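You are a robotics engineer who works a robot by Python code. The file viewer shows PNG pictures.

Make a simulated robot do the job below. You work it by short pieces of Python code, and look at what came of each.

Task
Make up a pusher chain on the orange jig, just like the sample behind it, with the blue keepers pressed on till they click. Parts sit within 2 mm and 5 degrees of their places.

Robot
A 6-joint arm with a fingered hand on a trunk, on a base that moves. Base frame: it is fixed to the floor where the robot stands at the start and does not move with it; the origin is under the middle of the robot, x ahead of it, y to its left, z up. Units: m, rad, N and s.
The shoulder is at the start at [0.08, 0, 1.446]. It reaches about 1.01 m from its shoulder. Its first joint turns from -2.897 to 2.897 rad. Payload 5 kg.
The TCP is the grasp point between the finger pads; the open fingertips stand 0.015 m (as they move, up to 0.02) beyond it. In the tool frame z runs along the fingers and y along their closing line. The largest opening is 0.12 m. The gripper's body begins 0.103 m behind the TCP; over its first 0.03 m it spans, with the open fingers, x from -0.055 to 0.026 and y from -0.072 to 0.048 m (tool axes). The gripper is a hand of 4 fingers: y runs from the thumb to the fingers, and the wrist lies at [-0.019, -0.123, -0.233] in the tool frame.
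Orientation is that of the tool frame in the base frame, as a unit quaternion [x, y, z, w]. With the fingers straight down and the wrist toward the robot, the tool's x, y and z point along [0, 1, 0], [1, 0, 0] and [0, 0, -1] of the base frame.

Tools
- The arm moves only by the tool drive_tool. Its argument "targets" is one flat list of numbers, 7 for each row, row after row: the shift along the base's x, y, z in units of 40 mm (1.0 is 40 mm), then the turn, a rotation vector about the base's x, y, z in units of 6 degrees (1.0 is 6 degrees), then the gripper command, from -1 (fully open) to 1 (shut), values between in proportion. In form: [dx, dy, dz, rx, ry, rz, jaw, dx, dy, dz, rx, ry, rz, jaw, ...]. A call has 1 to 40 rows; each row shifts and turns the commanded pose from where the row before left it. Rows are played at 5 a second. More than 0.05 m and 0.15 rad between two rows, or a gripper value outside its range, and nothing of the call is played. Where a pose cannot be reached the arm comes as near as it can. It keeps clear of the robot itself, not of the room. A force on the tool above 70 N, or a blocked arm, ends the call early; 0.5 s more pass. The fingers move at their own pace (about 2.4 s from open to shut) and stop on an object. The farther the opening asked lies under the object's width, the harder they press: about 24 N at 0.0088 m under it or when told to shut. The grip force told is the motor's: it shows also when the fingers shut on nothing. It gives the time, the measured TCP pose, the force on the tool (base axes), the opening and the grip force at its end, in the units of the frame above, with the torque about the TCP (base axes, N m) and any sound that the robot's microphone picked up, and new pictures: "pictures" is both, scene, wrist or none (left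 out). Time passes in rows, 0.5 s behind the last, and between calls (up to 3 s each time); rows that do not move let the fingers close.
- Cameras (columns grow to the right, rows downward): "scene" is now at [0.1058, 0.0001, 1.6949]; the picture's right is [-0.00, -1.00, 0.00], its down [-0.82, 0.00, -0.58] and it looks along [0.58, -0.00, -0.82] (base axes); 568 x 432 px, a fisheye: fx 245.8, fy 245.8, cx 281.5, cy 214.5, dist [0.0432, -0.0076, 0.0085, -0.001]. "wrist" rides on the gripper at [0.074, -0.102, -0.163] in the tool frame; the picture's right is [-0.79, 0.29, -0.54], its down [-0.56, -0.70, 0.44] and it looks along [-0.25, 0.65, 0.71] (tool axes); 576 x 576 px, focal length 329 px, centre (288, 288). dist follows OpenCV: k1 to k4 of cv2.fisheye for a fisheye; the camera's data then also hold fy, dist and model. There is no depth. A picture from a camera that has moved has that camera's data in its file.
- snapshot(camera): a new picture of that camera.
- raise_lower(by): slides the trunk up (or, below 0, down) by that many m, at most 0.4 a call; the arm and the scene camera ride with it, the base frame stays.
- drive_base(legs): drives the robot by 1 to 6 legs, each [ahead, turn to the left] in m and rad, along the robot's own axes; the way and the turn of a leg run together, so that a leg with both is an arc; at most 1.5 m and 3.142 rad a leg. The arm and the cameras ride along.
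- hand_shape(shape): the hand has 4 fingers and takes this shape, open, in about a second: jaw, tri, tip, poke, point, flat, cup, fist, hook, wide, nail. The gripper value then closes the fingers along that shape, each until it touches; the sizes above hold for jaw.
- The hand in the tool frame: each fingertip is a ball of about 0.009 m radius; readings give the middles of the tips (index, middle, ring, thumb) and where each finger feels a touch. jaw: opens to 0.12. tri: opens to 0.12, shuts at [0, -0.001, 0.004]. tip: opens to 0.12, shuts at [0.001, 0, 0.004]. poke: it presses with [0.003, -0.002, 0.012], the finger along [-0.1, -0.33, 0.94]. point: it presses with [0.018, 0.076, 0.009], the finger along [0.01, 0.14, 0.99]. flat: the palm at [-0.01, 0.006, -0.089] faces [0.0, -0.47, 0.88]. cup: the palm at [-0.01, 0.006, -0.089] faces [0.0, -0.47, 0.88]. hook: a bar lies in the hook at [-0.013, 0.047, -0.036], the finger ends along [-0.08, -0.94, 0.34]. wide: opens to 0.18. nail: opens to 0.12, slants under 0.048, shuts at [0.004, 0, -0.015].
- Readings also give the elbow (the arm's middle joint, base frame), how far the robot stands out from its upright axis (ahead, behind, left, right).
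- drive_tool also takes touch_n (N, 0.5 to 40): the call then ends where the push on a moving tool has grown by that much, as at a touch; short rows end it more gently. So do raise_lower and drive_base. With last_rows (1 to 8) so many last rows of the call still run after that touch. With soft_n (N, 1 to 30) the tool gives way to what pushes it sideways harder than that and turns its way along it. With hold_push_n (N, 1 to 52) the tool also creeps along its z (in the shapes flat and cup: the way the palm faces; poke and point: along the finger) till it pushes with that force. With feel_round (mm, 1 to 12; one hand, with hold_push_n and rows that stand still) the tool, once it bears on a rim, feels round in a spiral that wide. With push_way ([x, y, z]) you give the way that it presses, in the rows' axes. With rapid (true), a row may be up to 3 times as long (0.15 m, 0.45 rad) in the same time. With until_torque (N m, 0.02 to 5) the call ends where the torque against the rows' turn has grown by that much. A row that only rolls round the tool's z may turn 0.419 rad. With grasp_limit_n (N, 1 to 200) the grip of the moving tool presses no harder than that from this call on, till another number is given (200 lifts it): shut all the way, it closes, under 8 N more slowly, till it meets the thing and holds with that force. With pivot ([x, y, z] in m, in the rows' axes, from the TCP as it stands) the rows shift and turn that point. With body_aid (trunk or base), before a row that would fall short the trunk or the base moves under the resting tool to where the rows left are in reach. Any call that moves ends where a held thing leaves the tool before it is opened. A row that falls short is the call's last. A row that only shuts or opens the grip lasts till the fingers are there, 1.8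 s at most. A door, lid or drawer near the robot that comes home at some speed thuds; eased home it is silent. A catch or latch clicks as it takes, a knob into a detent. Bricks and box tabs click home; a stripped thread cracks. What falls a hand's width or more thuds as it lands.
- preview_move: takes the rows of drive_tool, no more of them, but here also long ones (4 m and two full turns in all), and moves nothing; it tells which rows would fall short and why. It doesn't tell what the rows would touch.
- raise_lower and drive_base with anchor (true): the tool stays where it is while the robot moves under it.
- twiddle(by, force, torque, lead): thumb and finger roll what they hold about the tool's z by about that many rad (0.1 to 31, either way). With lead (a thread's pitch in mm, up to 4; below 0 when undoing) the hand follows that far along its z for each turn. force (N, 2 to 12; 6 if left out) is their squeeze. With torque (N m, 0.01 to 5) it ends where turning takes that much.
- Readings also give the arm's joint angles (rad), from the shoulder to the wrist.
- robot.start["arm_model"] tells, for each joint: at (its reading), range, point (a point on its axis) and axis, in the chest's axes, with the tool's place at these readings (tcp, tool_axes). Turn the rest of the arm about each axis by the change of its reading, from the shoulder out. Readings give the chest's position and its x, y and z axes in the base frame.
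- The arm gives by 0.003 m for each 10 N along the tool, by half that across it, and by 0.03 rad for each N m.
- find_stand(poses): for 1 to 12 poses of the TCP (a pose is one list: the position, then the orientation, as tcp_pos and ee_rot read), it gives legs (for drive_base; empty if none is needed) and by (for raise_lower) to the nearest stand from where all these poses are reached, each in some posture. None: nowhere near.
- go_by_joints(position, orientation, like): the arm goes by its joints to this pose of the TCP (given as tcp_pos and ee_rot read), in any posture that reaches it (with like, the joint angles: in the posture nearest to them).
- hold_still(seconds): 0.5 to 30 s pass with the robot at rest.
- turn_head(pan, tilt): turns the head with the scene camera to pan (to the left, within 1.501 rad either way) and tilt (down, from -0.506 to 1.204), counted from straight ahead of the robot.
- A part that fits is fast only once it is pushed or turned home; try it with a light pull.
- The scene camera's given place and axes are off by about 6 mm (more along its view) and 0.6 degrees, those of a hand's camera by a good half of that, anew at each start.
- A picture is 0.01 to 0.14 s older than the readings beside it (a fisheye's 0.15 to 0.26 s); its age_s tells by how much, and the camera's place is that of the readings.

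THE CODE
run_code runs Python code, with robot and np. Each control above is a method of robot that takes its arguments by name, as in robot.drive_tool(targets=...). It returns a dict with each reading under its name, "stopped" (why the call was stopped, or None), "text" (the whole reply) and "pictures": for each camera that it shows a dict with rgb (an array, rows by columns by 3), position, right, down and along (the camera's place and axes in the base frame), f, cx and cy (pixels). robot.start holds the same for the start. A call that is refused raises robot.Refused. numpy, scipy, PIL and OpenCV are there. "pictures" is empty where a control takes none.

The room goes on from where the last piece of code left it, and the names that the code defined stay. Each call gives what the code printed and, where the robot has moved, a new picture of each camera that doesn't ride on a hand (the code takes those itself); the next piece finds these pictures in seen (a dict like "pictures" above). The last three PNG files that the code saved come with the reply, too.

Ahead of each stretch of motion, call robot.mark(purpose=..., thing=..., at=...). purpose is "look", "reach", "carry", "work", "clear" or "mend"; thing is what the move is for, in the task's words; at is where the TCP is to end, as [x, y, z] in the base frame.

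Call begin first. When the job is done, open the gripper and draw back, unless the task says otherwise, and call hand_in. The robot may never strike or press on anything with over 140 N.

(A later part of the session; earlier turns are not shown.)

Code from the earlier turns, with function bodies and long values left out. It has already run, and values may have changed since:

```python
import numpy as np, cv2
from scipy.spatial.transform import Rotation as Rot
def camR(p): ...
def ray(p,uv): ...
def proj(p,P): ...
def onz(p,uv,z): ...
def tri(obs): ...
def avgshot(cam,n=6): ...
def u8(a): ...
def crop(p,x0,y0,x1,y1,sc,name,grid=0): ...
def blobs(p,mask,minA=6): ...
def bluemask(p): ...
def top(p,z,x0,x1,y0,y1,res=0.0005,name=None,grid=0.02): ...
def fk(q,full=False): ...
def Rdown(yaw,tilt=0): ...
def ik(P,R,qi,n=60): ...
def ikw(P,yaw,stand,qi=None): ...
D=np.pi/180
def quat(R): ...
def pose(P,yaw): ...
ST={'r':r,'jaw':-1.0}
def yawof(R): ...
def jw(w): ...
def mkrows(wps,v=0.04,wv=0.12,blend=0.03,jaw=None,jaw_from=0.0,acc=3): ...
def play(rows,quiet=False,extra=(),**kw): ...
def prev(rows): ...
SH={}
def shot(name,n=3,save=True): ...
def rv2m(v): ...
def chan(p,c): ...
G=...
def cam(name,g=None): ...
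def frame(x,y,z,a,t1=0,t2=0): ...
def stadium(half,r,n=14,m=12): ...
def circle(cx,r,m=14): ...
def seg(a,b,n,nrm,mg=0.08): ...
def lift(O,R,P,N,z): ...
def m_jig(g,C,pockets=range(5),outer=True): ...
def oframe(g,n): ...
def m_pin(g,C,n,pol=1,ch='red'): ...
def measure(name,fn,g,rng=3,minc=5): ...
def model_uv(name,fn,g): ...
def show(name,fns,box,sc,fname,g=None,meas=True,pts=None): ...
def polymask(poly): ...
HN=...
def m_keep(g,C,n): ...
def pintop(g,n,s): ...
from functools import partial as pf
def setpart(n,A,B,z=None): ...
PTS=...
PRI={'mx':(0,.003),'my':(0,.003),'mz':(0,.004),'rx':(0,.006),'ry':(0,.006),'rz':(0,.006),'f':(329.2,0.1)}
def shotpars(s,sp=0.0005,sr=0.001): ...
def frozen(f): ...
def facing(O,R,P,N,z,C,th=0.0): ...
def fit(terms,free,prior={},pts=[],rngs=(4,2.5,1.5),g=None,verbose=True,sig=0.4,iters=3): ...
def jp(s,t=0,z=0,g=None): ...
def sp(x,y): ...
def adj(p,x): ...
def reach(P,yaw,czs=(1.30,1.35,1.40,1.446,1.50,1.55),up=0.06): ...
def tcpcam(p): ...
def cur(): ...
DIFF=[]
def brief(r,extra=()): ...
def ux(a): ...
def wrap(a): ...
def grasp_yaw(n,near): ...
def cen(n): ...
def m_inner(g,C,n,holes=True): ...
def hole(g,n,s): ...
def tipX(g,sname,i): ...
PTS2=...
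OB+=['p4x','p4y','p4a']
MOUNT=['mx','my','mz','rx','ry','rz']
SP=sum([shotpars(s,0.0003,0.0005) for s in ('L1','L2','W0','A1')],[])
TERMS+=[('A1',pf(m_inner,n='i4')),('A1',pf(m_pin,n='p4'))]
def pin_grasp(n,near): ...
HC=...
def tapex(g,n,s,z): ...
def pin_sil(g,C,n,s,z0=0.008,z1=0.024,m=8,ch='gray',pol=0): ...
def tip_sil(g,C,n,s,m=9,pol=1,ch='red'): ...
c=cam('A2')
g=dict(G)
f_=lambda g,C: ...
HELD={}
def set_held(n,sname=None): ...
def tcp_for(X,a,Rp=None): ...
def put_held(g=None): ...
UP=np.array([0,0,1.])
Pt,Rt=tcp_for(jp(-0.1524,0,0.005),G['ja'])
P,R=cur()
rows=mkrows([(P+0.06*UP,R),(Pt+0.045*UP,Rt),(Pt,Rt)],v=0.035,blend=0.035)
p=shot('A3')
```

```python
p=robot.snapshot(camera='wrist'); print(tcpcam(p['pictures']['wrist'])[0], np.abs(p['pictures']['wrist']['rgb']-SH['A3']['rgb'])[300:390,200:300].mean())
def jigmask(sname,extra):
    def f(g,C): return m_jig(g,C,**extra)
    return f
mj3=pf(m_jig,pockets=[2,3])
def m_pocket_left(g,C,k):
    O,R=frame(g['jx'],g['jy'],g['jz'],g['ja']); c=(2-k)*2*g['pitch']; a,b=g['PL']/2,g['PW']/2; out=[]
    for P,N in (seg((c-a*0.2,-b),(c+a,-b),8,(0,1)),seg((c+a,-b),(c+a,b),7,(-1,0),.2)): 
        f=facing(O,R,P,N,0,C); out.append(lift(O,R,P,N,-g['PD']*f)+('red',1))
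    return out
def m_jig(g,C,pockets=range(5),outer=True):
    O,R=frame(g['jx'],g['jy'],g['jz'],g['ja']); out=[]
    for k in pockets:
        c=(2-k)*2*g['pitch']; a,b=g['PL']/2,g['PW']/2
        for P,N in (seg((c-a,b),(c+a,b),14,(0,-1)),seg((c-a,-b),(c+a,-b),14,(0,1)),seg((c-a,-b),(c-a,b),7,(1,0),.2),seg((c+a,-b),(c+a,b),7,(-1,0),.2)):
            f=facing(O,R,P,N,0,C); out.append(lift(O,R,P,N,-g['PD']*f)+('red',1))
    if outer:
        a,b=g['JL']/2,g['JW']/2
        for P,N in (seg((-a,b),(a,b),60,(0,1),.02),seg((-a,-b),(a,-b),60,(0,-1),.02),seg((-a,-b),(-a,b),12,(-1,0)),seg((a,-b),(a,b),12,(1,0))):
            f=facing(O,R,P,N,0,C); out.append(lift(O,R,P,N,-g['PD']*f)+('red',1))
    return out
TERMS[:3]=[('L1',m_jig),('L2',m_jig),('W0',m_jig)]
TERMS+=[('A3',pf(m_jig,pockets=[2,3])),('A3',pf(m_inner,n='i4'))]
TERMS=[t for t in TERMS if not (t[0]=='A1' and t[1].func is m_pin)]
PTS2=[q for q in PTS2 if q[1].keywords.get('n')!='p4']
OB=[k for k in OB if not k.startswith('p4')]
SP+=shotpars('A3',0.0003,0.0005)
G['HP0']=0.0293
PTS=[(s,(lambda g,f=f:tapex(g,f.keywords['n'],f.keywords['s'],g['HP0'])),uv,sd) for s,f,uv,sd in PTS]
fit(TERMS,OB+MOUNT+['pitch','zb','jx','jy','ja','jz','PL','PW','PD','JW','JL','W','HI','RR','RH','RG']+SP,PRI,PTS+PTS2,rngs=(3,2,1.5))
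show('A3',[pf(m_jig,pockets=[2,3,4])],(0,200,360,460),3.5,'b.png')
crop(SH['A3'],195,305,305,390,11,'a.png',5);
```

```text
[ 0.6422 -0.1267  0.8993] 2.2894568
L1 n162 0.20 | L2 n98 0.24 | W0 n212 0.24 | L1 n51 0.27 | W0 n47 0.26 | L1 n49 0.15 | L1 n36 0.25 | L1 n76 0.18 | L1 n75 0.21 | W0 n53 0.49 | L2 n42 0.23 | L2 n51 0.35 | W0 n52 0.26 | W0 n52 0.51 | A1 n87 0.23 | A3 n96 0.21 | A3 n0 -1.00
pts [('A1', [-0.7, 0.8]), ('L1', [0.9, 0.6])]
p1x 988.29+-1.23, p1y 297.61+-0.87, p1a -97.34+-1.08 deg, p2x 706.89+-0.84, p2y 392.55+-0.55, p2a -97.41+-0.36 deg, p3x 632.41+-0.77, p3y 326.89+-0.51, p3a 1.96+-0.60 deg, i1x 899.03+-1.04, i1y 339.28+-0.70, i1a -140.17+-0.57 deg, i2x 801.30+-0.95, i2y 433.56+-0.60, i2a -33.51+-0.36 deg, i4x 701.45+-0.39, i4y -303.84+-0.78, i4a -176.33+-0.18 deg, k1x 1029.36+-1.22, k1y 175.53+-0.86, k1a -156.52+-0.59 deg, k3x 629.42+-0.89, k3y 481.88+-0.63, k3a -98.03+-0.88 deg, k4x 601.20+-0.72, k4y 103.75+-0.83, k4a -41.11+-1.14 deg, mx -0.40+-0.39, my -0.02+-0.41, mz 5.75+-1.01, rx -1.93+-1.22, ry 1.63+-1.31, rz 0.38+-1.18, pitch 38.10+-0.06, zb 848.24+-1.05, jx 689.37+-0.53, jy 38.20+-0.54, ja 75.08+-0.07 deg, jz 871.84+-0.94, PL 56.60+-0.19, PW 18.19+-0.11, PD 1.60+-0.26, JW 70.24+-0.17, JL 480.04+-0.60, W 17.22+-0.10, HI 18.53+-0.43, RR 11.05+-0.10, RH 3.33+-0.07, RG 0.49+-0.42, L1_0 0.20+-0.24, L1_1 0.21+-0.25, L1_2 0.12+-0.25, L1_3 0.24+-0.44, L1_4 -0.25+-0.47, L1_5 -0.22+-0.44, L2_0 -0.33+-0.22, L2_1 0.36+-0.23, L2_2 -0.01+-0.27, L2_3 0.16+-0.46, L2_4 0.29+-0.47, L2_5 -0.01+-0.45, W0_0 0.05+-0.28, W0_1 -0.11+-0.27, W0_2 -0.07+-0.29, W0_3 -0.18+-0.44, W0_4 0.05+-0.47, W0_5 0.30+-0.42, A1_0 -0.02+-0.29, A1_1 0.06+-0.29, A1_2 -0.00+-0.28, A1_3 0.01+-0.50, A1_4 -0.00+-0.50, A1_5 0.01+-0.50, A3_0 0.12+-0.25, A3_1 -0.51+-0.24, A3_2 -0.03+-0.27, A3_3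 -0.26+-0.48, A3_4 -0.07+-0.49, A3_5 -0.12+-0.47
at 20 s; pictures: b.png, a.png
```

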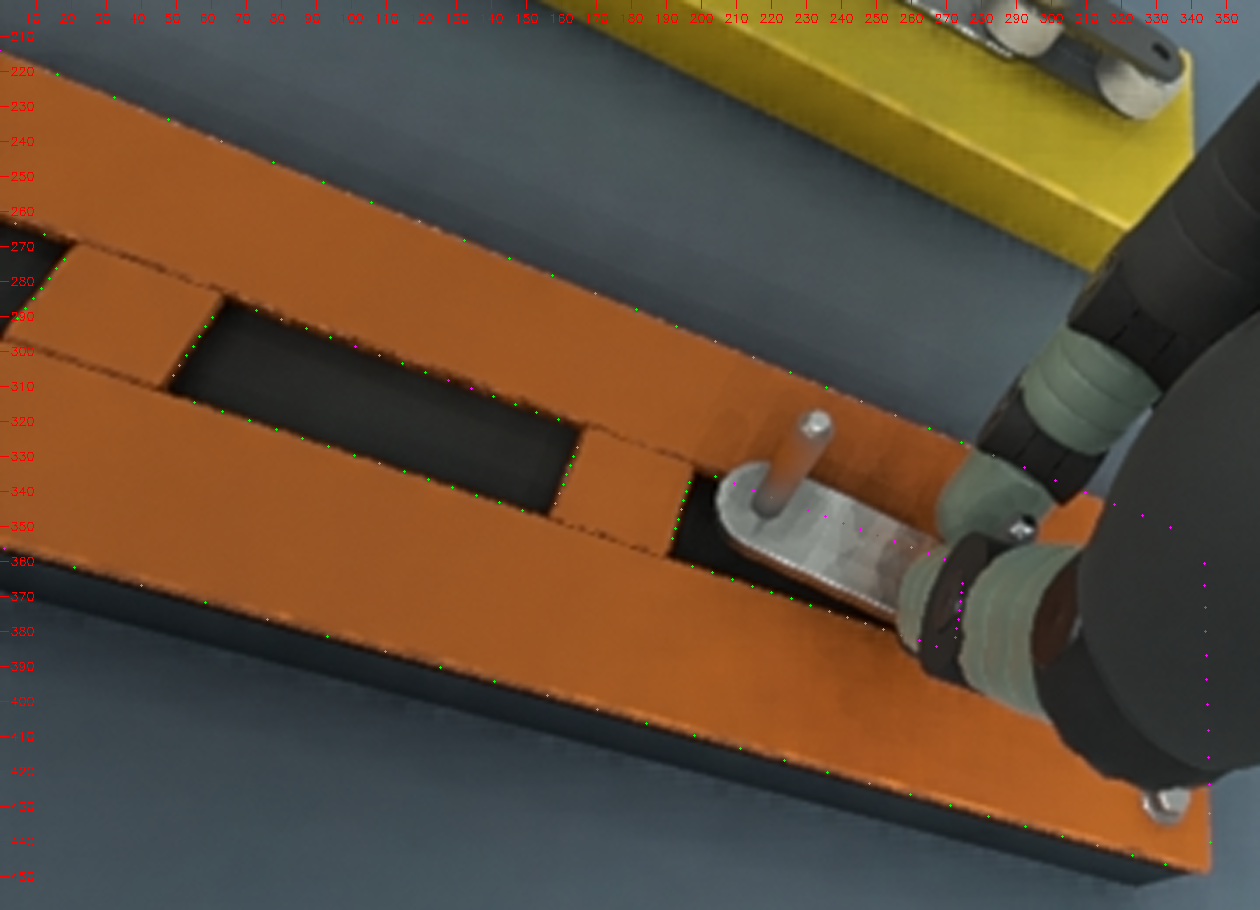

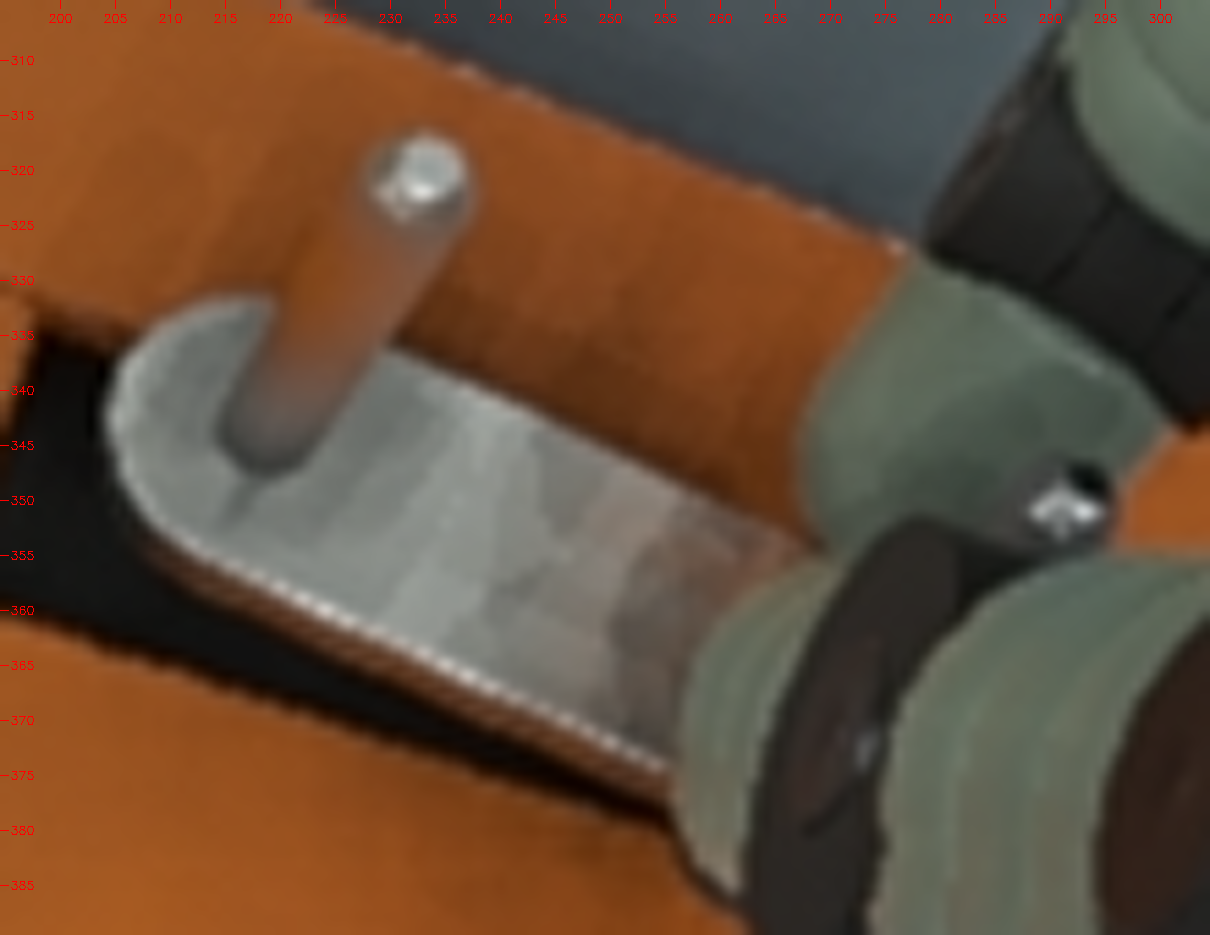

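```python
G['pitch']=0.0381
def m_top(g,C,n,ch='blu',pol=1,z=None):
    O,R=oframe(g,n); P,N=stadium(g['pitch']/2,g['W']/2)
    return [lift(O,R,P,N,(g['T']-0.0003) if z is None else z)+(ch,pol)]
def pinbase(g,C,n,s,ch='blu'):
    O,R=oframe(g,n); P,N=circle(s*g['pitch']/2,g['RP'],20); k=facing(O,R,P,N,0,C,0.0)
    return [lift(O,R,P[k],N[k],g['T'])+(ch,-1)]
def jigco(X,g=None):
    g=G if g is None else g; O,R=frame(g['jx'],g['jy'],g['jz'],g['ja']); return (np.array(X)-O)@R
def pose6(n): return [n+c for c in 'xyzarp']
put_held(); z0=G['p4z']
pts=[('A3',pf(pintop,n='p4',s=1),(233.5,320),.4),('A3',pf(pintop,n='p4',s=-1),(292.3,349),.6),('A3',lambda g:tapex(g,'p4',1,g['T']),(219,343.3),1.)]
f_=lambda g,C:m_top(g,C,'p4')+pinbase(g,C,'p4',1)
fit([('A3',f_)],pose6('p4'),{'p4z':(z0,0.003)},pts,rngs=(4,2.5,1.5))
print(z0, jigco(cen('p4')),(G['p4a']-G['ja'])/D)
set_held('p4','A3'); print('held pin in tool',HELD['t']+HELD['R']@[-0.01905,0,0.015])
show('A3',[f_],(195,305,305,390),11,'a.png',pts=[pintop(G,'p4',1),pintop(G,'p4',-1)]);
```

```text
A3 n39 0.33
pts [('A3', [0.8, 0.4])]
p4x 649.58+-0.55, p4y -112.89+-0.46, p4z 876.44+-1.14, p4a 64.71+-0.64 deg, p4r 1.13+-0.51 deg, p4p 7.09+-0.57 deg
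0.8796232422544953 [-0.1562 -0.0005  0.0046] -10.366558681606158
held pin in tool [-0.0011  0.0005  0.0056]
at 20 s; pictures: a.png
```

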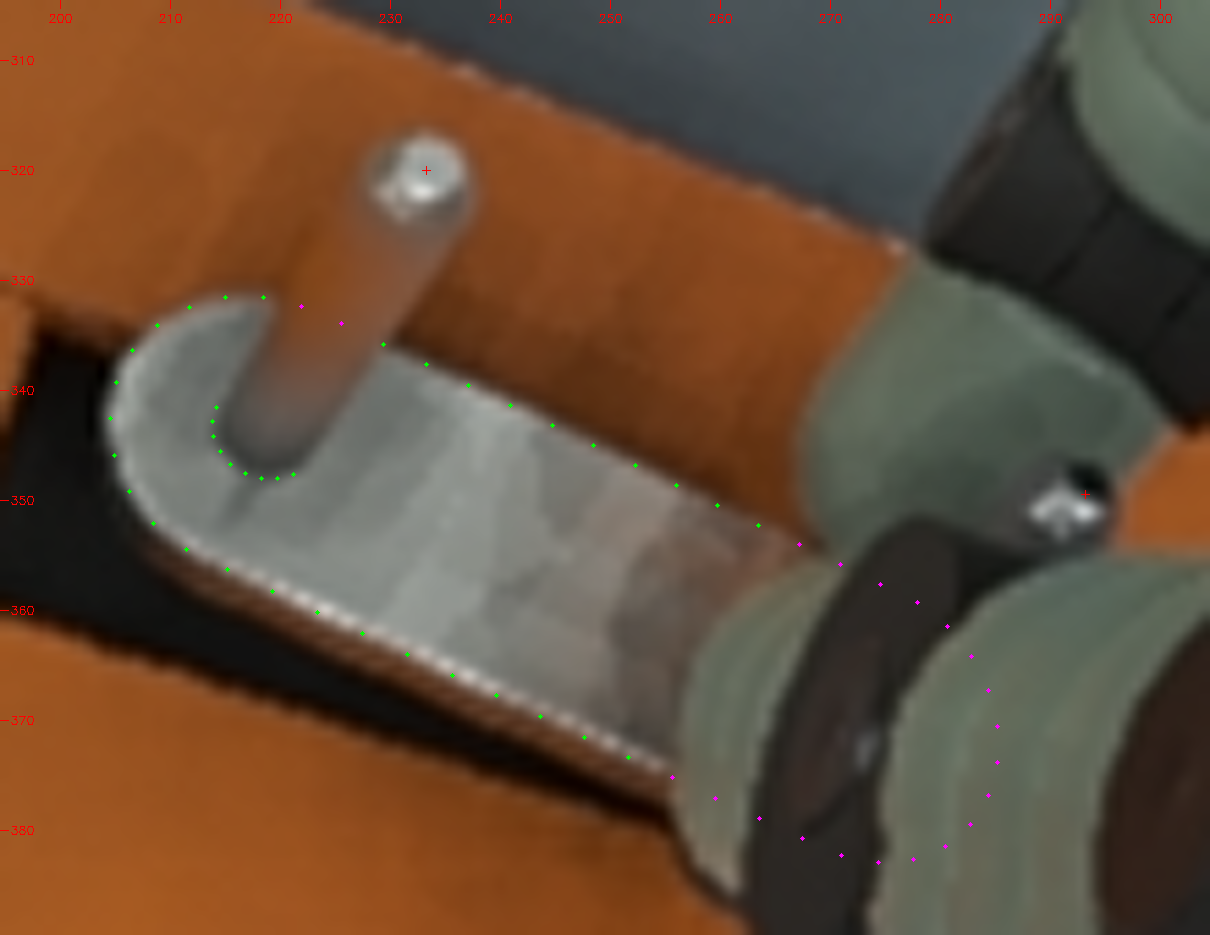

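```python
MV=[]
def go(wps,tail=0,quiet=False,extra=(),kw={},add=[],**k):
    P0,R0=cur(); rows=mkrows(wps,**k); rows+=[[0]*6+[rows[-1][6]]]*tail+add
    r=play(rows,quiet,extra,**kw); P,R=cur(); Rw=wps[-1][1]
    Rw=R0 if Rw is None else (Rot.from_matrix(Rdown(Rw)) if np.isscalar(Rw) else Rw)
    e=np.r_[P-wps[-1][0],(R*Rw.inv()).as_rotvec()]*1e3; MV.append((P0,np.array(wps[-1][0]),P,e)); print('    off aim (mm, mrad)',e.round(1))
    return r
def shot_corr(sname,X):
    """a point as the model has it -> in the readings' frame of this shot"""
    d=np.array([G.get(sname+'_%d'%k,0.) for k in range(6)]); c=SH[sname]['position']
    return c+rv2m(d[3:]).T@(np.array(X)-c-d[:3])
Rp=frame(0,0,0,G['ja'],0,1.5*D)[1]
Pt,Rt=tcp_for(shot_corr('A3',jp(-0.1524,0,0.003)),0,Rp); print(Pt-cur()[0])
r=go([(Pt,Rt)],wv=0.06,acc=2,extra=('fingertips',))
def locate(sname,pockets,terms=[],sp=0.0008,verbose=True):
    fit([(sname,pf(m_jig,pockets=pockets))]+terms,shotpars(sname,sp,0.0005),PRI,rngs=(3,1.5),verbose=verbose)
p=shot('A4',save=False); p['mask']=HC; locate('A4',[2,3]); put_held()
show('A4',[f_,pf(m_jig,pockets=[4])],(185,300,305,390),10,'a.png',pts=[pintop(G,'p4',1),pintop(G,'p4',-1)]);
```

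```text
[ 0.0023  0.0008 -0.0033]
t 21.6 tcp [ 0.6453 -0.1273  0.8964] yaw -16.25 z_t [0.104 0.11 ] F [-0.6, -0.5, 0.3] w 0.0031 gf 6.8 stop: None
    fingertips: [[0.0029, 0.0089, 0.0048], [-0.0118, -0.0024, -0.0686], [-0.0333, -0.0055, -0.0776], [0.0012, -0.0096, 0.0022]]
    touch: [[0.0003, 0.0033, 0.0042], -, -, [-0.0008, -0.0027, 0.0027]]
    off aim (mm, mrad) [ 0.8 -1.4  0.4  0.4  0.9  4.5]
A4 n111 0.22
A4_0 -0.18+-0.17, A4_1 -0.24+-0.15, A4_2 -0.64+-0.24, A4_3 0.05+-0.48, A4_4 -0.00+-0.49, A4_5 -0.13+-0.45
at 22 s; pictures: scene, a.png
```

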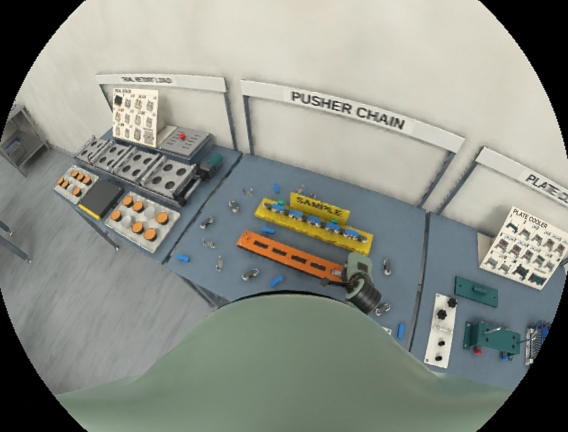

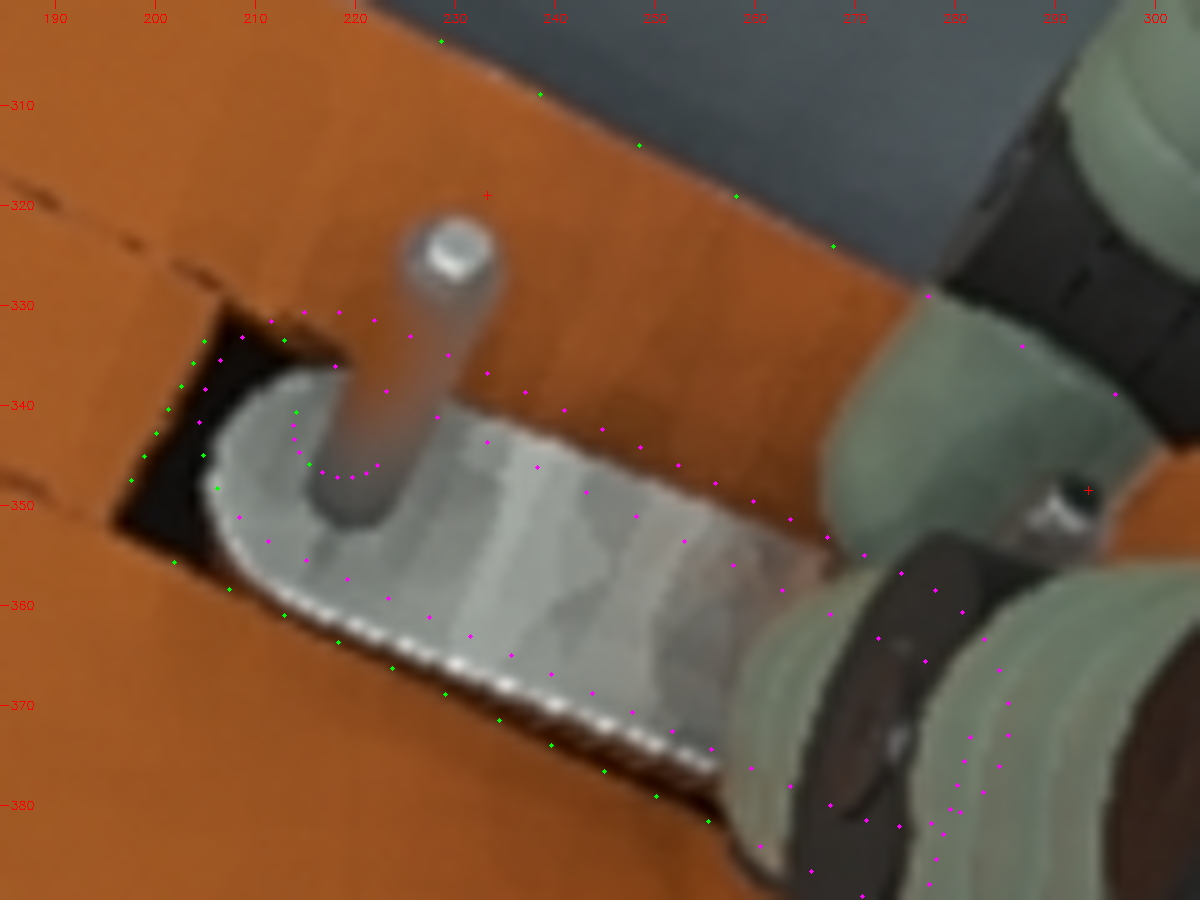

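```python
z0=G['p4z']
def fit_pinlink(sname,n,top_free,top_held,base=None,zsd=0.002):
    z0=G[n+'z']
    pts=[(sname,pf(pintop,n=n,s=1),top_free,.4),(sname,pf(pintop,n=n,s=-1),top_held,.6)]
    if base is not None: pts.append((sname,lambda g:tapex(g,n,1,g['T']),base,1.))
    f=lambda g,C:m_top(g,C,n)+pinbase(g,C,n,1)
    if base is not None: fit([],pose6(n),{n+'z':(z0,0.0005),n+'r':(G[n+'r'],.1),n+'p':(G[n+'p'],.1)},pts,rngs=(1,),verbose=False)
    fit([(sname,f)],pose6(n),{n+'z':(z0,zsd)},pts,rngs=(3,2,1.5))
    print('in jig frame',jigco(cen(n))*1e3,'angle %.1f'%((G[n+'a']-G['ja'])/D),'free end',jigco(tapex(G,n,1,0))*1e3,'held end',jigco(tapex(G,n,-1,0))*1e3)
    set_held(n,sname); print('held pin in tool',HELD['t']+HELD['R']@[-0.01905,0,0.015])
    return f
f_=fit_pinlink('A4','p4',(230.4,324),(292,349.5),(219.6,348.3))
show('A4',[f_,pf(m_jig,pockets=[4])],(185,300,305,390),10,'a.png',pts=[pintop(G,'p4',1),pintop(G,'p4',-1)]);
```

```text
A4 n40 0.33
p4x 648.88+-0.61, p4y -111.73+-0.27, p4z 874.32+-1.06, p4a 76.31+-0.63 deg, p4r -0.53+-0.49 deg, p4p 6.23+-0.53 deg
in jig frame [-155.2948    0.5121    2.4842] angle 1.2 free end [-136.3616    0.9117    0.4159] held end [-174.2279    0.1125    4.5525]
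held pin in tool [-0.0017 -0.0005  0.0042]
at 22 s; pictures: a.png
```

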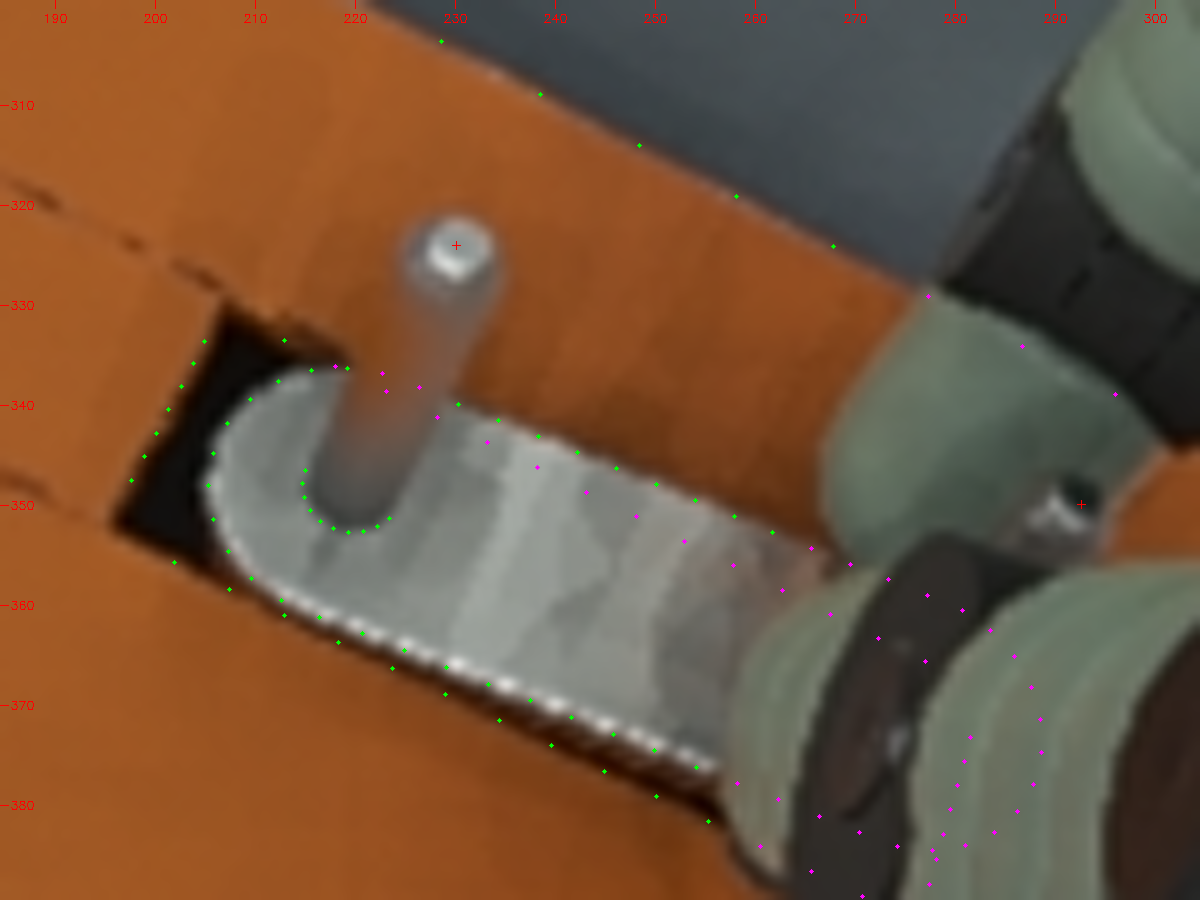

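```python
def jvec(s,t,z): return frame(0,0,0,G['ja'])[1]@np.array([s,t,z])
P,R=cur()
Rt=Rot.from_rotvec([0,0,-1.2*D])*R
r=go([(P+jvec(0.0013,-0.0003,-0.002),Rt),(P+jvec(0.0013,-0.0003,-0.007),Rt)],v=0.002,acc=1,blend=0.001,kw=dict(touch_n=4),extra=('fingertips',))
p=shot('A5',save=False); p['mask']=HC; locate('A5',[2,3])
G.update(p4x=jp(-0.1524)[0],p4y=jp(-0.1524)[1],p4z=G['jz']-G['PD'],p4a=G['ja'],p4r=0,p4p=0)
show('A5',[f_,pf(m_jig,pockets=[4])],(185,300,305,390),10,'a.png',pts=[pintop(G,'p4',1),pintop(G,'p4',-1)]);
```

```text
t 22.5 tcp [ 0.6454 -0.1265  0.8935] yaw -16.59 z_t [0.104 0.112] F [0.3, 0.1, 0.0] w 0.0001 gf 6.9 stop: stopped in row 2: the held thing left the tool; the commanded pose is now the measured one
    fingertips: [[0.0028, 0.0075, 0.0057], [-0.0112, -0.0045, -0.0559], [-0.0334, -0.0073, -0.0652], [0.0006, -0.0094, 0.0039]]
    stopped in row 2: the held thing left the tool; the commanded pose is now the measured one
    off aim (mm, mrad) [-0.5 -0.4  4.2  2.1  0.7 15.1]
A5 n112 0.26
A5_0 0.34+-0.16, A5_1 -0.18+-0.15, A5_2 1.24+-0.23, A5_3 -0.00+-0.48, A5_4 -0.12+-0.49, A5_5 -0.04+-0.45
at 22 s; pictures: scene, a.png
```

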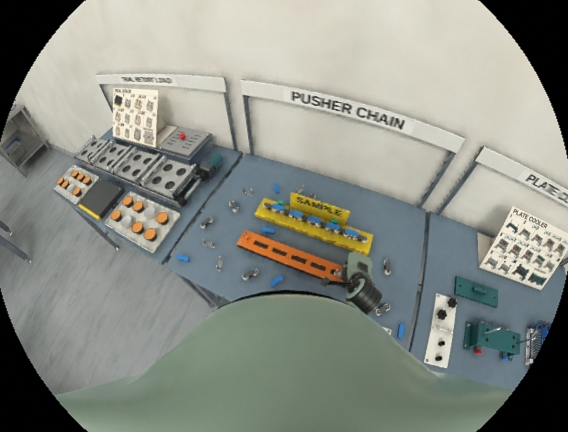

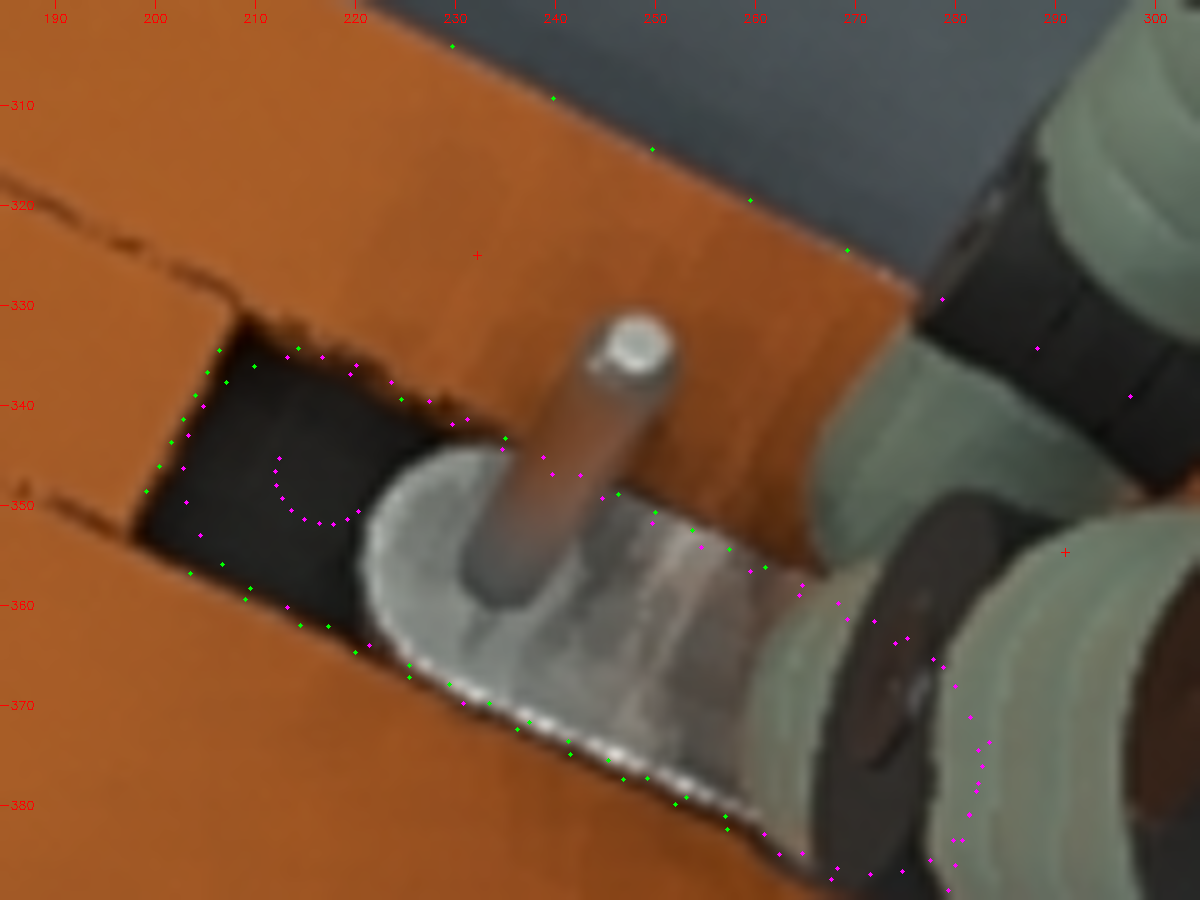

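```python
G.update(p4x=jp(-0.165)[0],p4y=jp(-0.165)[1],p4z=G['jz']-0.0005,p4a=G['ja'],p4r=0,p4p=2*D)
pts=[('A5',pf(pintop,n='p4',s=1),(248.3,334),.4),('A5',lambda g:tapex(g,'p4',1,g['T']),(235.5,356.3),1.)]
pr={'p4z':(G['jz']-0.0006,0.0005),'p4a':(G['ja'],0.05),'p4r':(0,.05),'p4p':(.03,.05)}
fit([],pose6('p4'),pr,pts,rngs=(1,),verbose=False)
fit([('A5',f_)],pose6('p4'),pr,pts,rngs=(3,2,1.5))
print(jigco(cen('p4'))*1e3,(G['p4a']-G['ja'])/D)
def tcp_vis(sname):
    P,R=tcpcam(SH[sname]); d=np.array([G.get(sname+'_%d'%k,0.) for k in range(6)]); c=SH[sname]['position']
    return c+d[:3]+rv2m(d[3:])@(P-c),rv2m(d[3:])@R
P,R=tcp_vis('A5'); tips=P+SH['A5']['tips']@R.T
print('tips in jig frame',jigco(tips[0])*1e3,jigco(tips[3])*1e3)
print('free pin at tip height',jigco(tapex(G,'p4',1,0.018))*1e3,'other',jigco(tapex(G,'p4',-1,0.018))*1e3)
show('A5',[f_],(185,300,345,420),7,'a.png',pts=[pintop(G,'p4',1),pintop(G,'p4',-1)]);
print(np.array(DIFF))
```

```text
A5 n35 0.34
pts [('A5', [-0.9, -0.0])]
p4x 646.67+-0.38, p4y -121.19+-0.23, p4z 871.34+-0.49, p4a 74.29+-1.09 deg, p4r -0.79+-0.60 deg, p4p 4.05+-0.52 deg
[-165.0063    0.2098   -0.4999] -0.7855695677566942
tips in jig frame [-167.2419   -8.2841   18.1804] [-169.0923    8.7498   18.5128]
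free pin at tip height [-144.7327    0.1692   16.1098] other [-182.734     0.7086   18.7973]
[[ 0.0017 -0.0001  0.0001  0.0008 -0.0014 -0.0061]
 [-0.0007  0.0018 -0.001  -0.0012  0.0009 -0.0014]
 [-0.0022  0.0016 -0.0002 -0.0016  0.0018 -0.0016]
 [-0.0016  0.0008  0.0004  0.0001  0.0004 -0.0018]
 [-0.0011  0.0013 -0.0006 -0.0025 -0.0024 -0.0009]]
at 22 s; pictures: a.png
```

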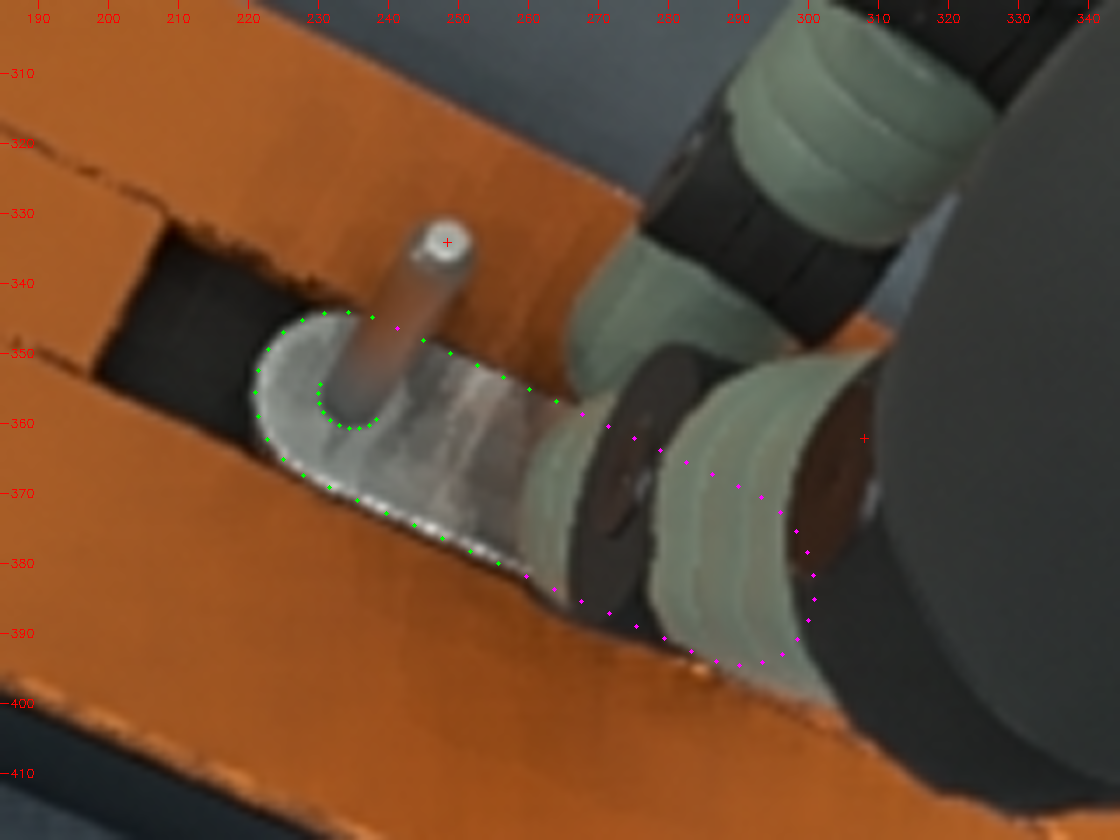

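```python
P,R=cur(); Pt=P+jvec(0.0258,-0.0003,-0.004)
robot.mark(purpose='mend',thing='pin link',at=Pt.tolist())
r=go([(P+jvec(0.011,-0.0003,-0.004),None),(Pt,None)],v=0.004,acc=2,blend=0.003,kw=dict(touch_n=4),extra=('fingertips',))
p=shot('A6',save=False); p['mask']=HC; locate('A6',[2,3])
G.update(p4x=jp(-0.1524)[0],p4y=jp(-0.1524)[1],p4z=G['jz']-G['PD'],p4a=G['ja'],p4r=0,p4p=0)
show('A6',[f_,pf(m_jig,pockets=[3,4])],(185,300,345,420),7,'a.png',pts=[pintop(G,'p4',1),pintop(G,'p4',-1)]);
```

```text
t 24.6 tcp [ 0.6532 -0.102   0.8901] yaw -16.61 z_t [0.106 0.11 ] F [-0.2, -0.1, 0.2] w 0.0001 gf 8.6 stop: None
    fingertips: [[0.0022, 0.0062, 0.0049], [-0.0119, -0.0041, -0.0613], [-0.0327, -0.0079, -0.0698], [-0.0014, -0.0085, 0.0043]]
    off aim (mm, mrad) [ 0.9 -0.4  0.5 -1.2 -1.6 -0.5]
A6 n131 0.27
A6_0 -0.30+-0.15, A6_1 0.07+-0.15, A6_2 0.50+-0.21, A6_3 0.04+-0.47, A6_4 -0.01+-0.49, A6_5 -0.10+-0.44
at 25 s; pictures: scene, a.png
```

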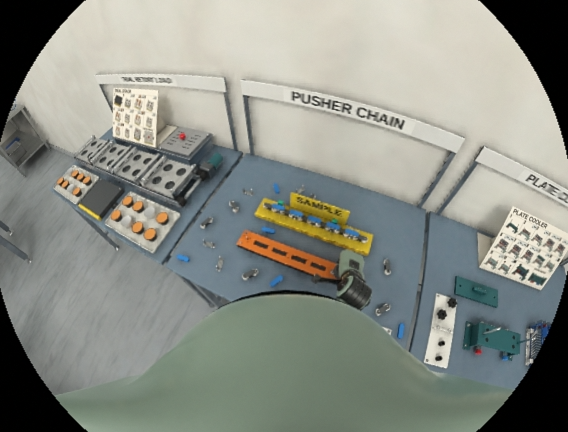

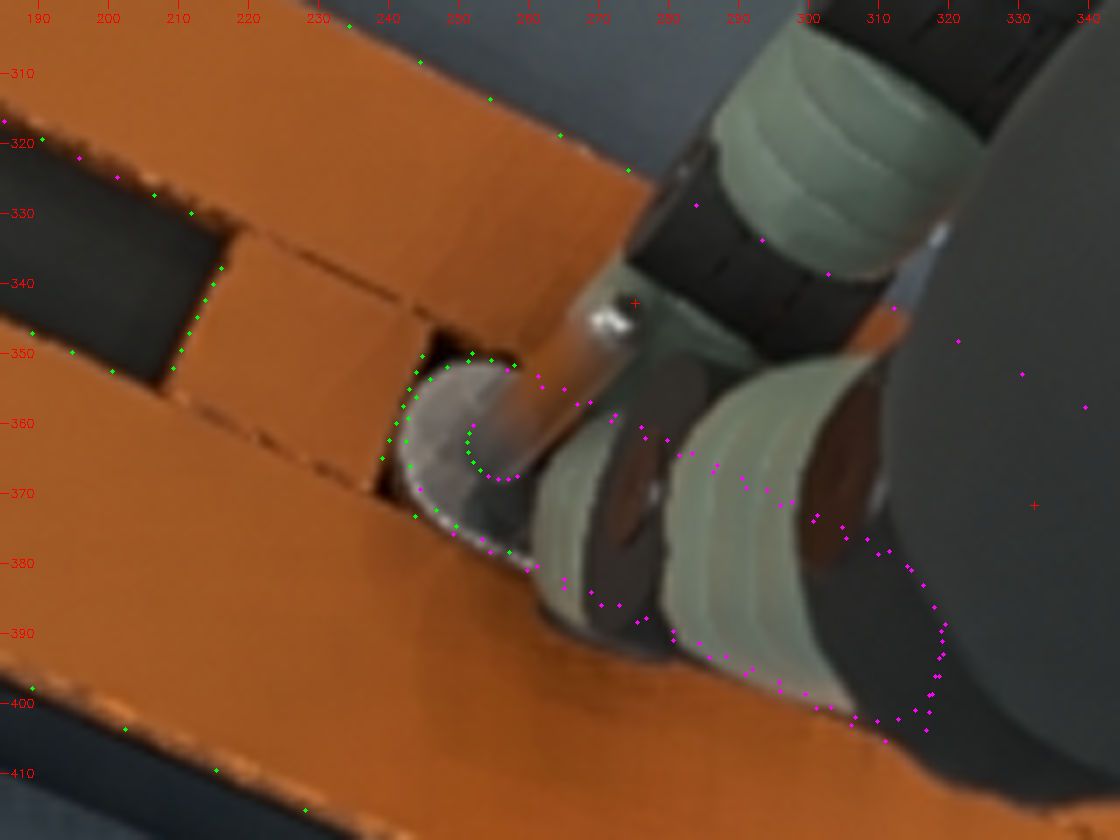

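```python
P,R=cur(); Pt=P+jvec(-0.012,0,0.055)
robot.mark(purpose='clear',thing='pin link',at=Pt.tolist())
r=go([(P+jvec(-0.008,0,0.004),None),(P+jvec(-0.010,0,0.03),None),(Pt,G['ja']-np.pi/2)],v=0.018,acc=2,blend=0.004)
p=shot('A7',save=False); p['mask']=HC; locate('A7',[2,3])
show('A7',[f_,pf(m_jig,pockets=[3,4])],(165,330,325,450),7,'a.png',pts=[pintop(G,'p4',1),pintop(G,'p4',-1)]);
```

```text
t 26.6 tcp [ 0.6488 -0.1115  0.9477] yaw -14.97 z_t [ 0.003 -0.001] F [-0.3, 0.2, 0.6] w 0.0001 gf 15.3 stop: None
    off aim (mm, mrad) [-1.4  2.1  2.6 -0.9 -2.7 -0.8]
A7 n135 0.19
A7_0 0.16+-0.17, A7_1 -0.19+-0.17, A7_2 -0.28+-0.28, A7_3 0.07+-0.48, A7_4 -0.07+-0.49, A7_5 -0.13+-0.44
at 27 s; pictures: scene, a.png
```

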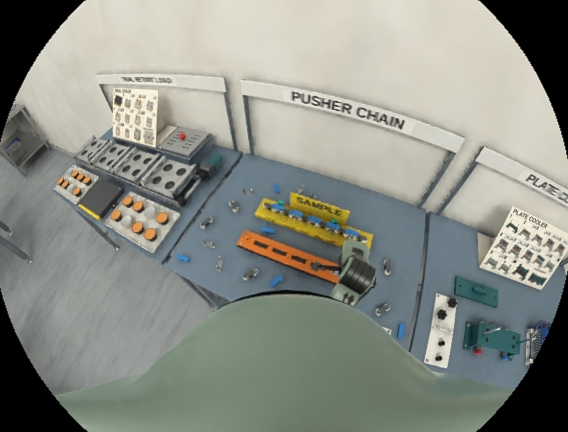

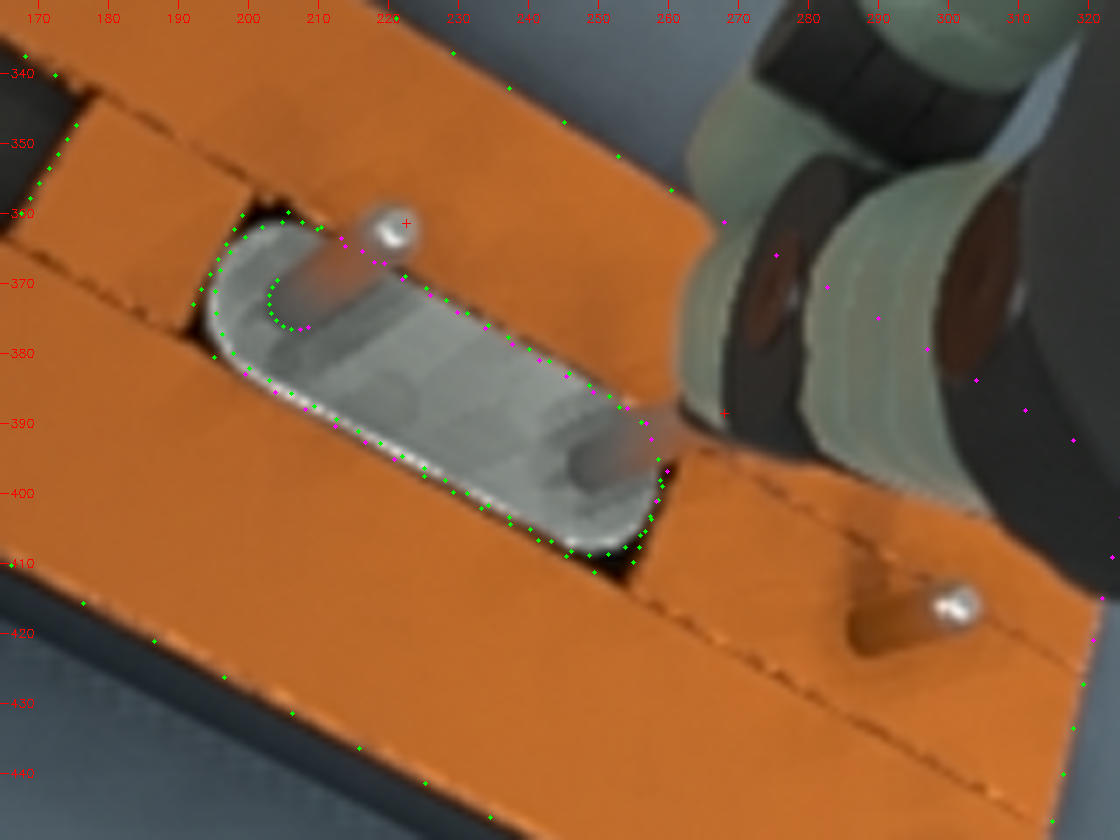

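```python
NAIL=np.array([0.0036,0.0,-0.0065])   # between the nails' lower edges, tool frame
def nail_pose(X,yaw): return np.array(X)-Rdown(yaw)@NAIL
yaw=grasp_yaw('p3',92*D); Pg=nail_pose(cen('p3'),yaw)
robot.mark(purpose='reach',thing='pin link',at=Pg.tolist())
ST['r']=robot.hand_shape(shape='nail'); ST['jaw']=-1.0
P,R=cur()
wps=[(Pg+[0,-0.05,0.09],yaw-12*D),(Pg+0.03*UP,yaw)]
rows=mkrows(wps,jaw=jw(0.027),blend=0.04); prev(rows)
r=go(wps,jaw=jw(0.027),blend=0.04,extra=('fingertips',))
p=shot('B1'); p['mask']=HN
show('B1',[pf(m_pin,n='p3')],(180,290,340,430),7,'a.png',pts=[pintop(G,'p3',1),pintop(G,'p3',-1),tipX(G,'B1',0),tipX(G,'B1',3)]);
```

```text
every row is in reach
fingertips at the last pose, as now bent (base frame): [[0.635, 0.392, 0.867], [0.65, 0.321, 0.926], [0.671, 0.317, 0.936], [0.64, 0.255, 0.869]]
t 32.1 tcp [0.6352 0.3246 0.8703] yaw 92.05 z_t [ 0.001 -0.01 ] F [0.2, -0.4, 0.6] w 0.0282 gf 0.1 stop: None
    fingertips: [[0.0042, 0.0231, -0.0147], [-0.0119, -0.004, -0.0549], [-0.0331, -0.008, -0.0651], [0.0028, -0.0244, -0.0167]]
    off aim (mm, mrad) [-0.8 -2.5 -1.5 -9.7 -1.2  1.5]
at 32 s; pictures: scene, w.png, a.png
```

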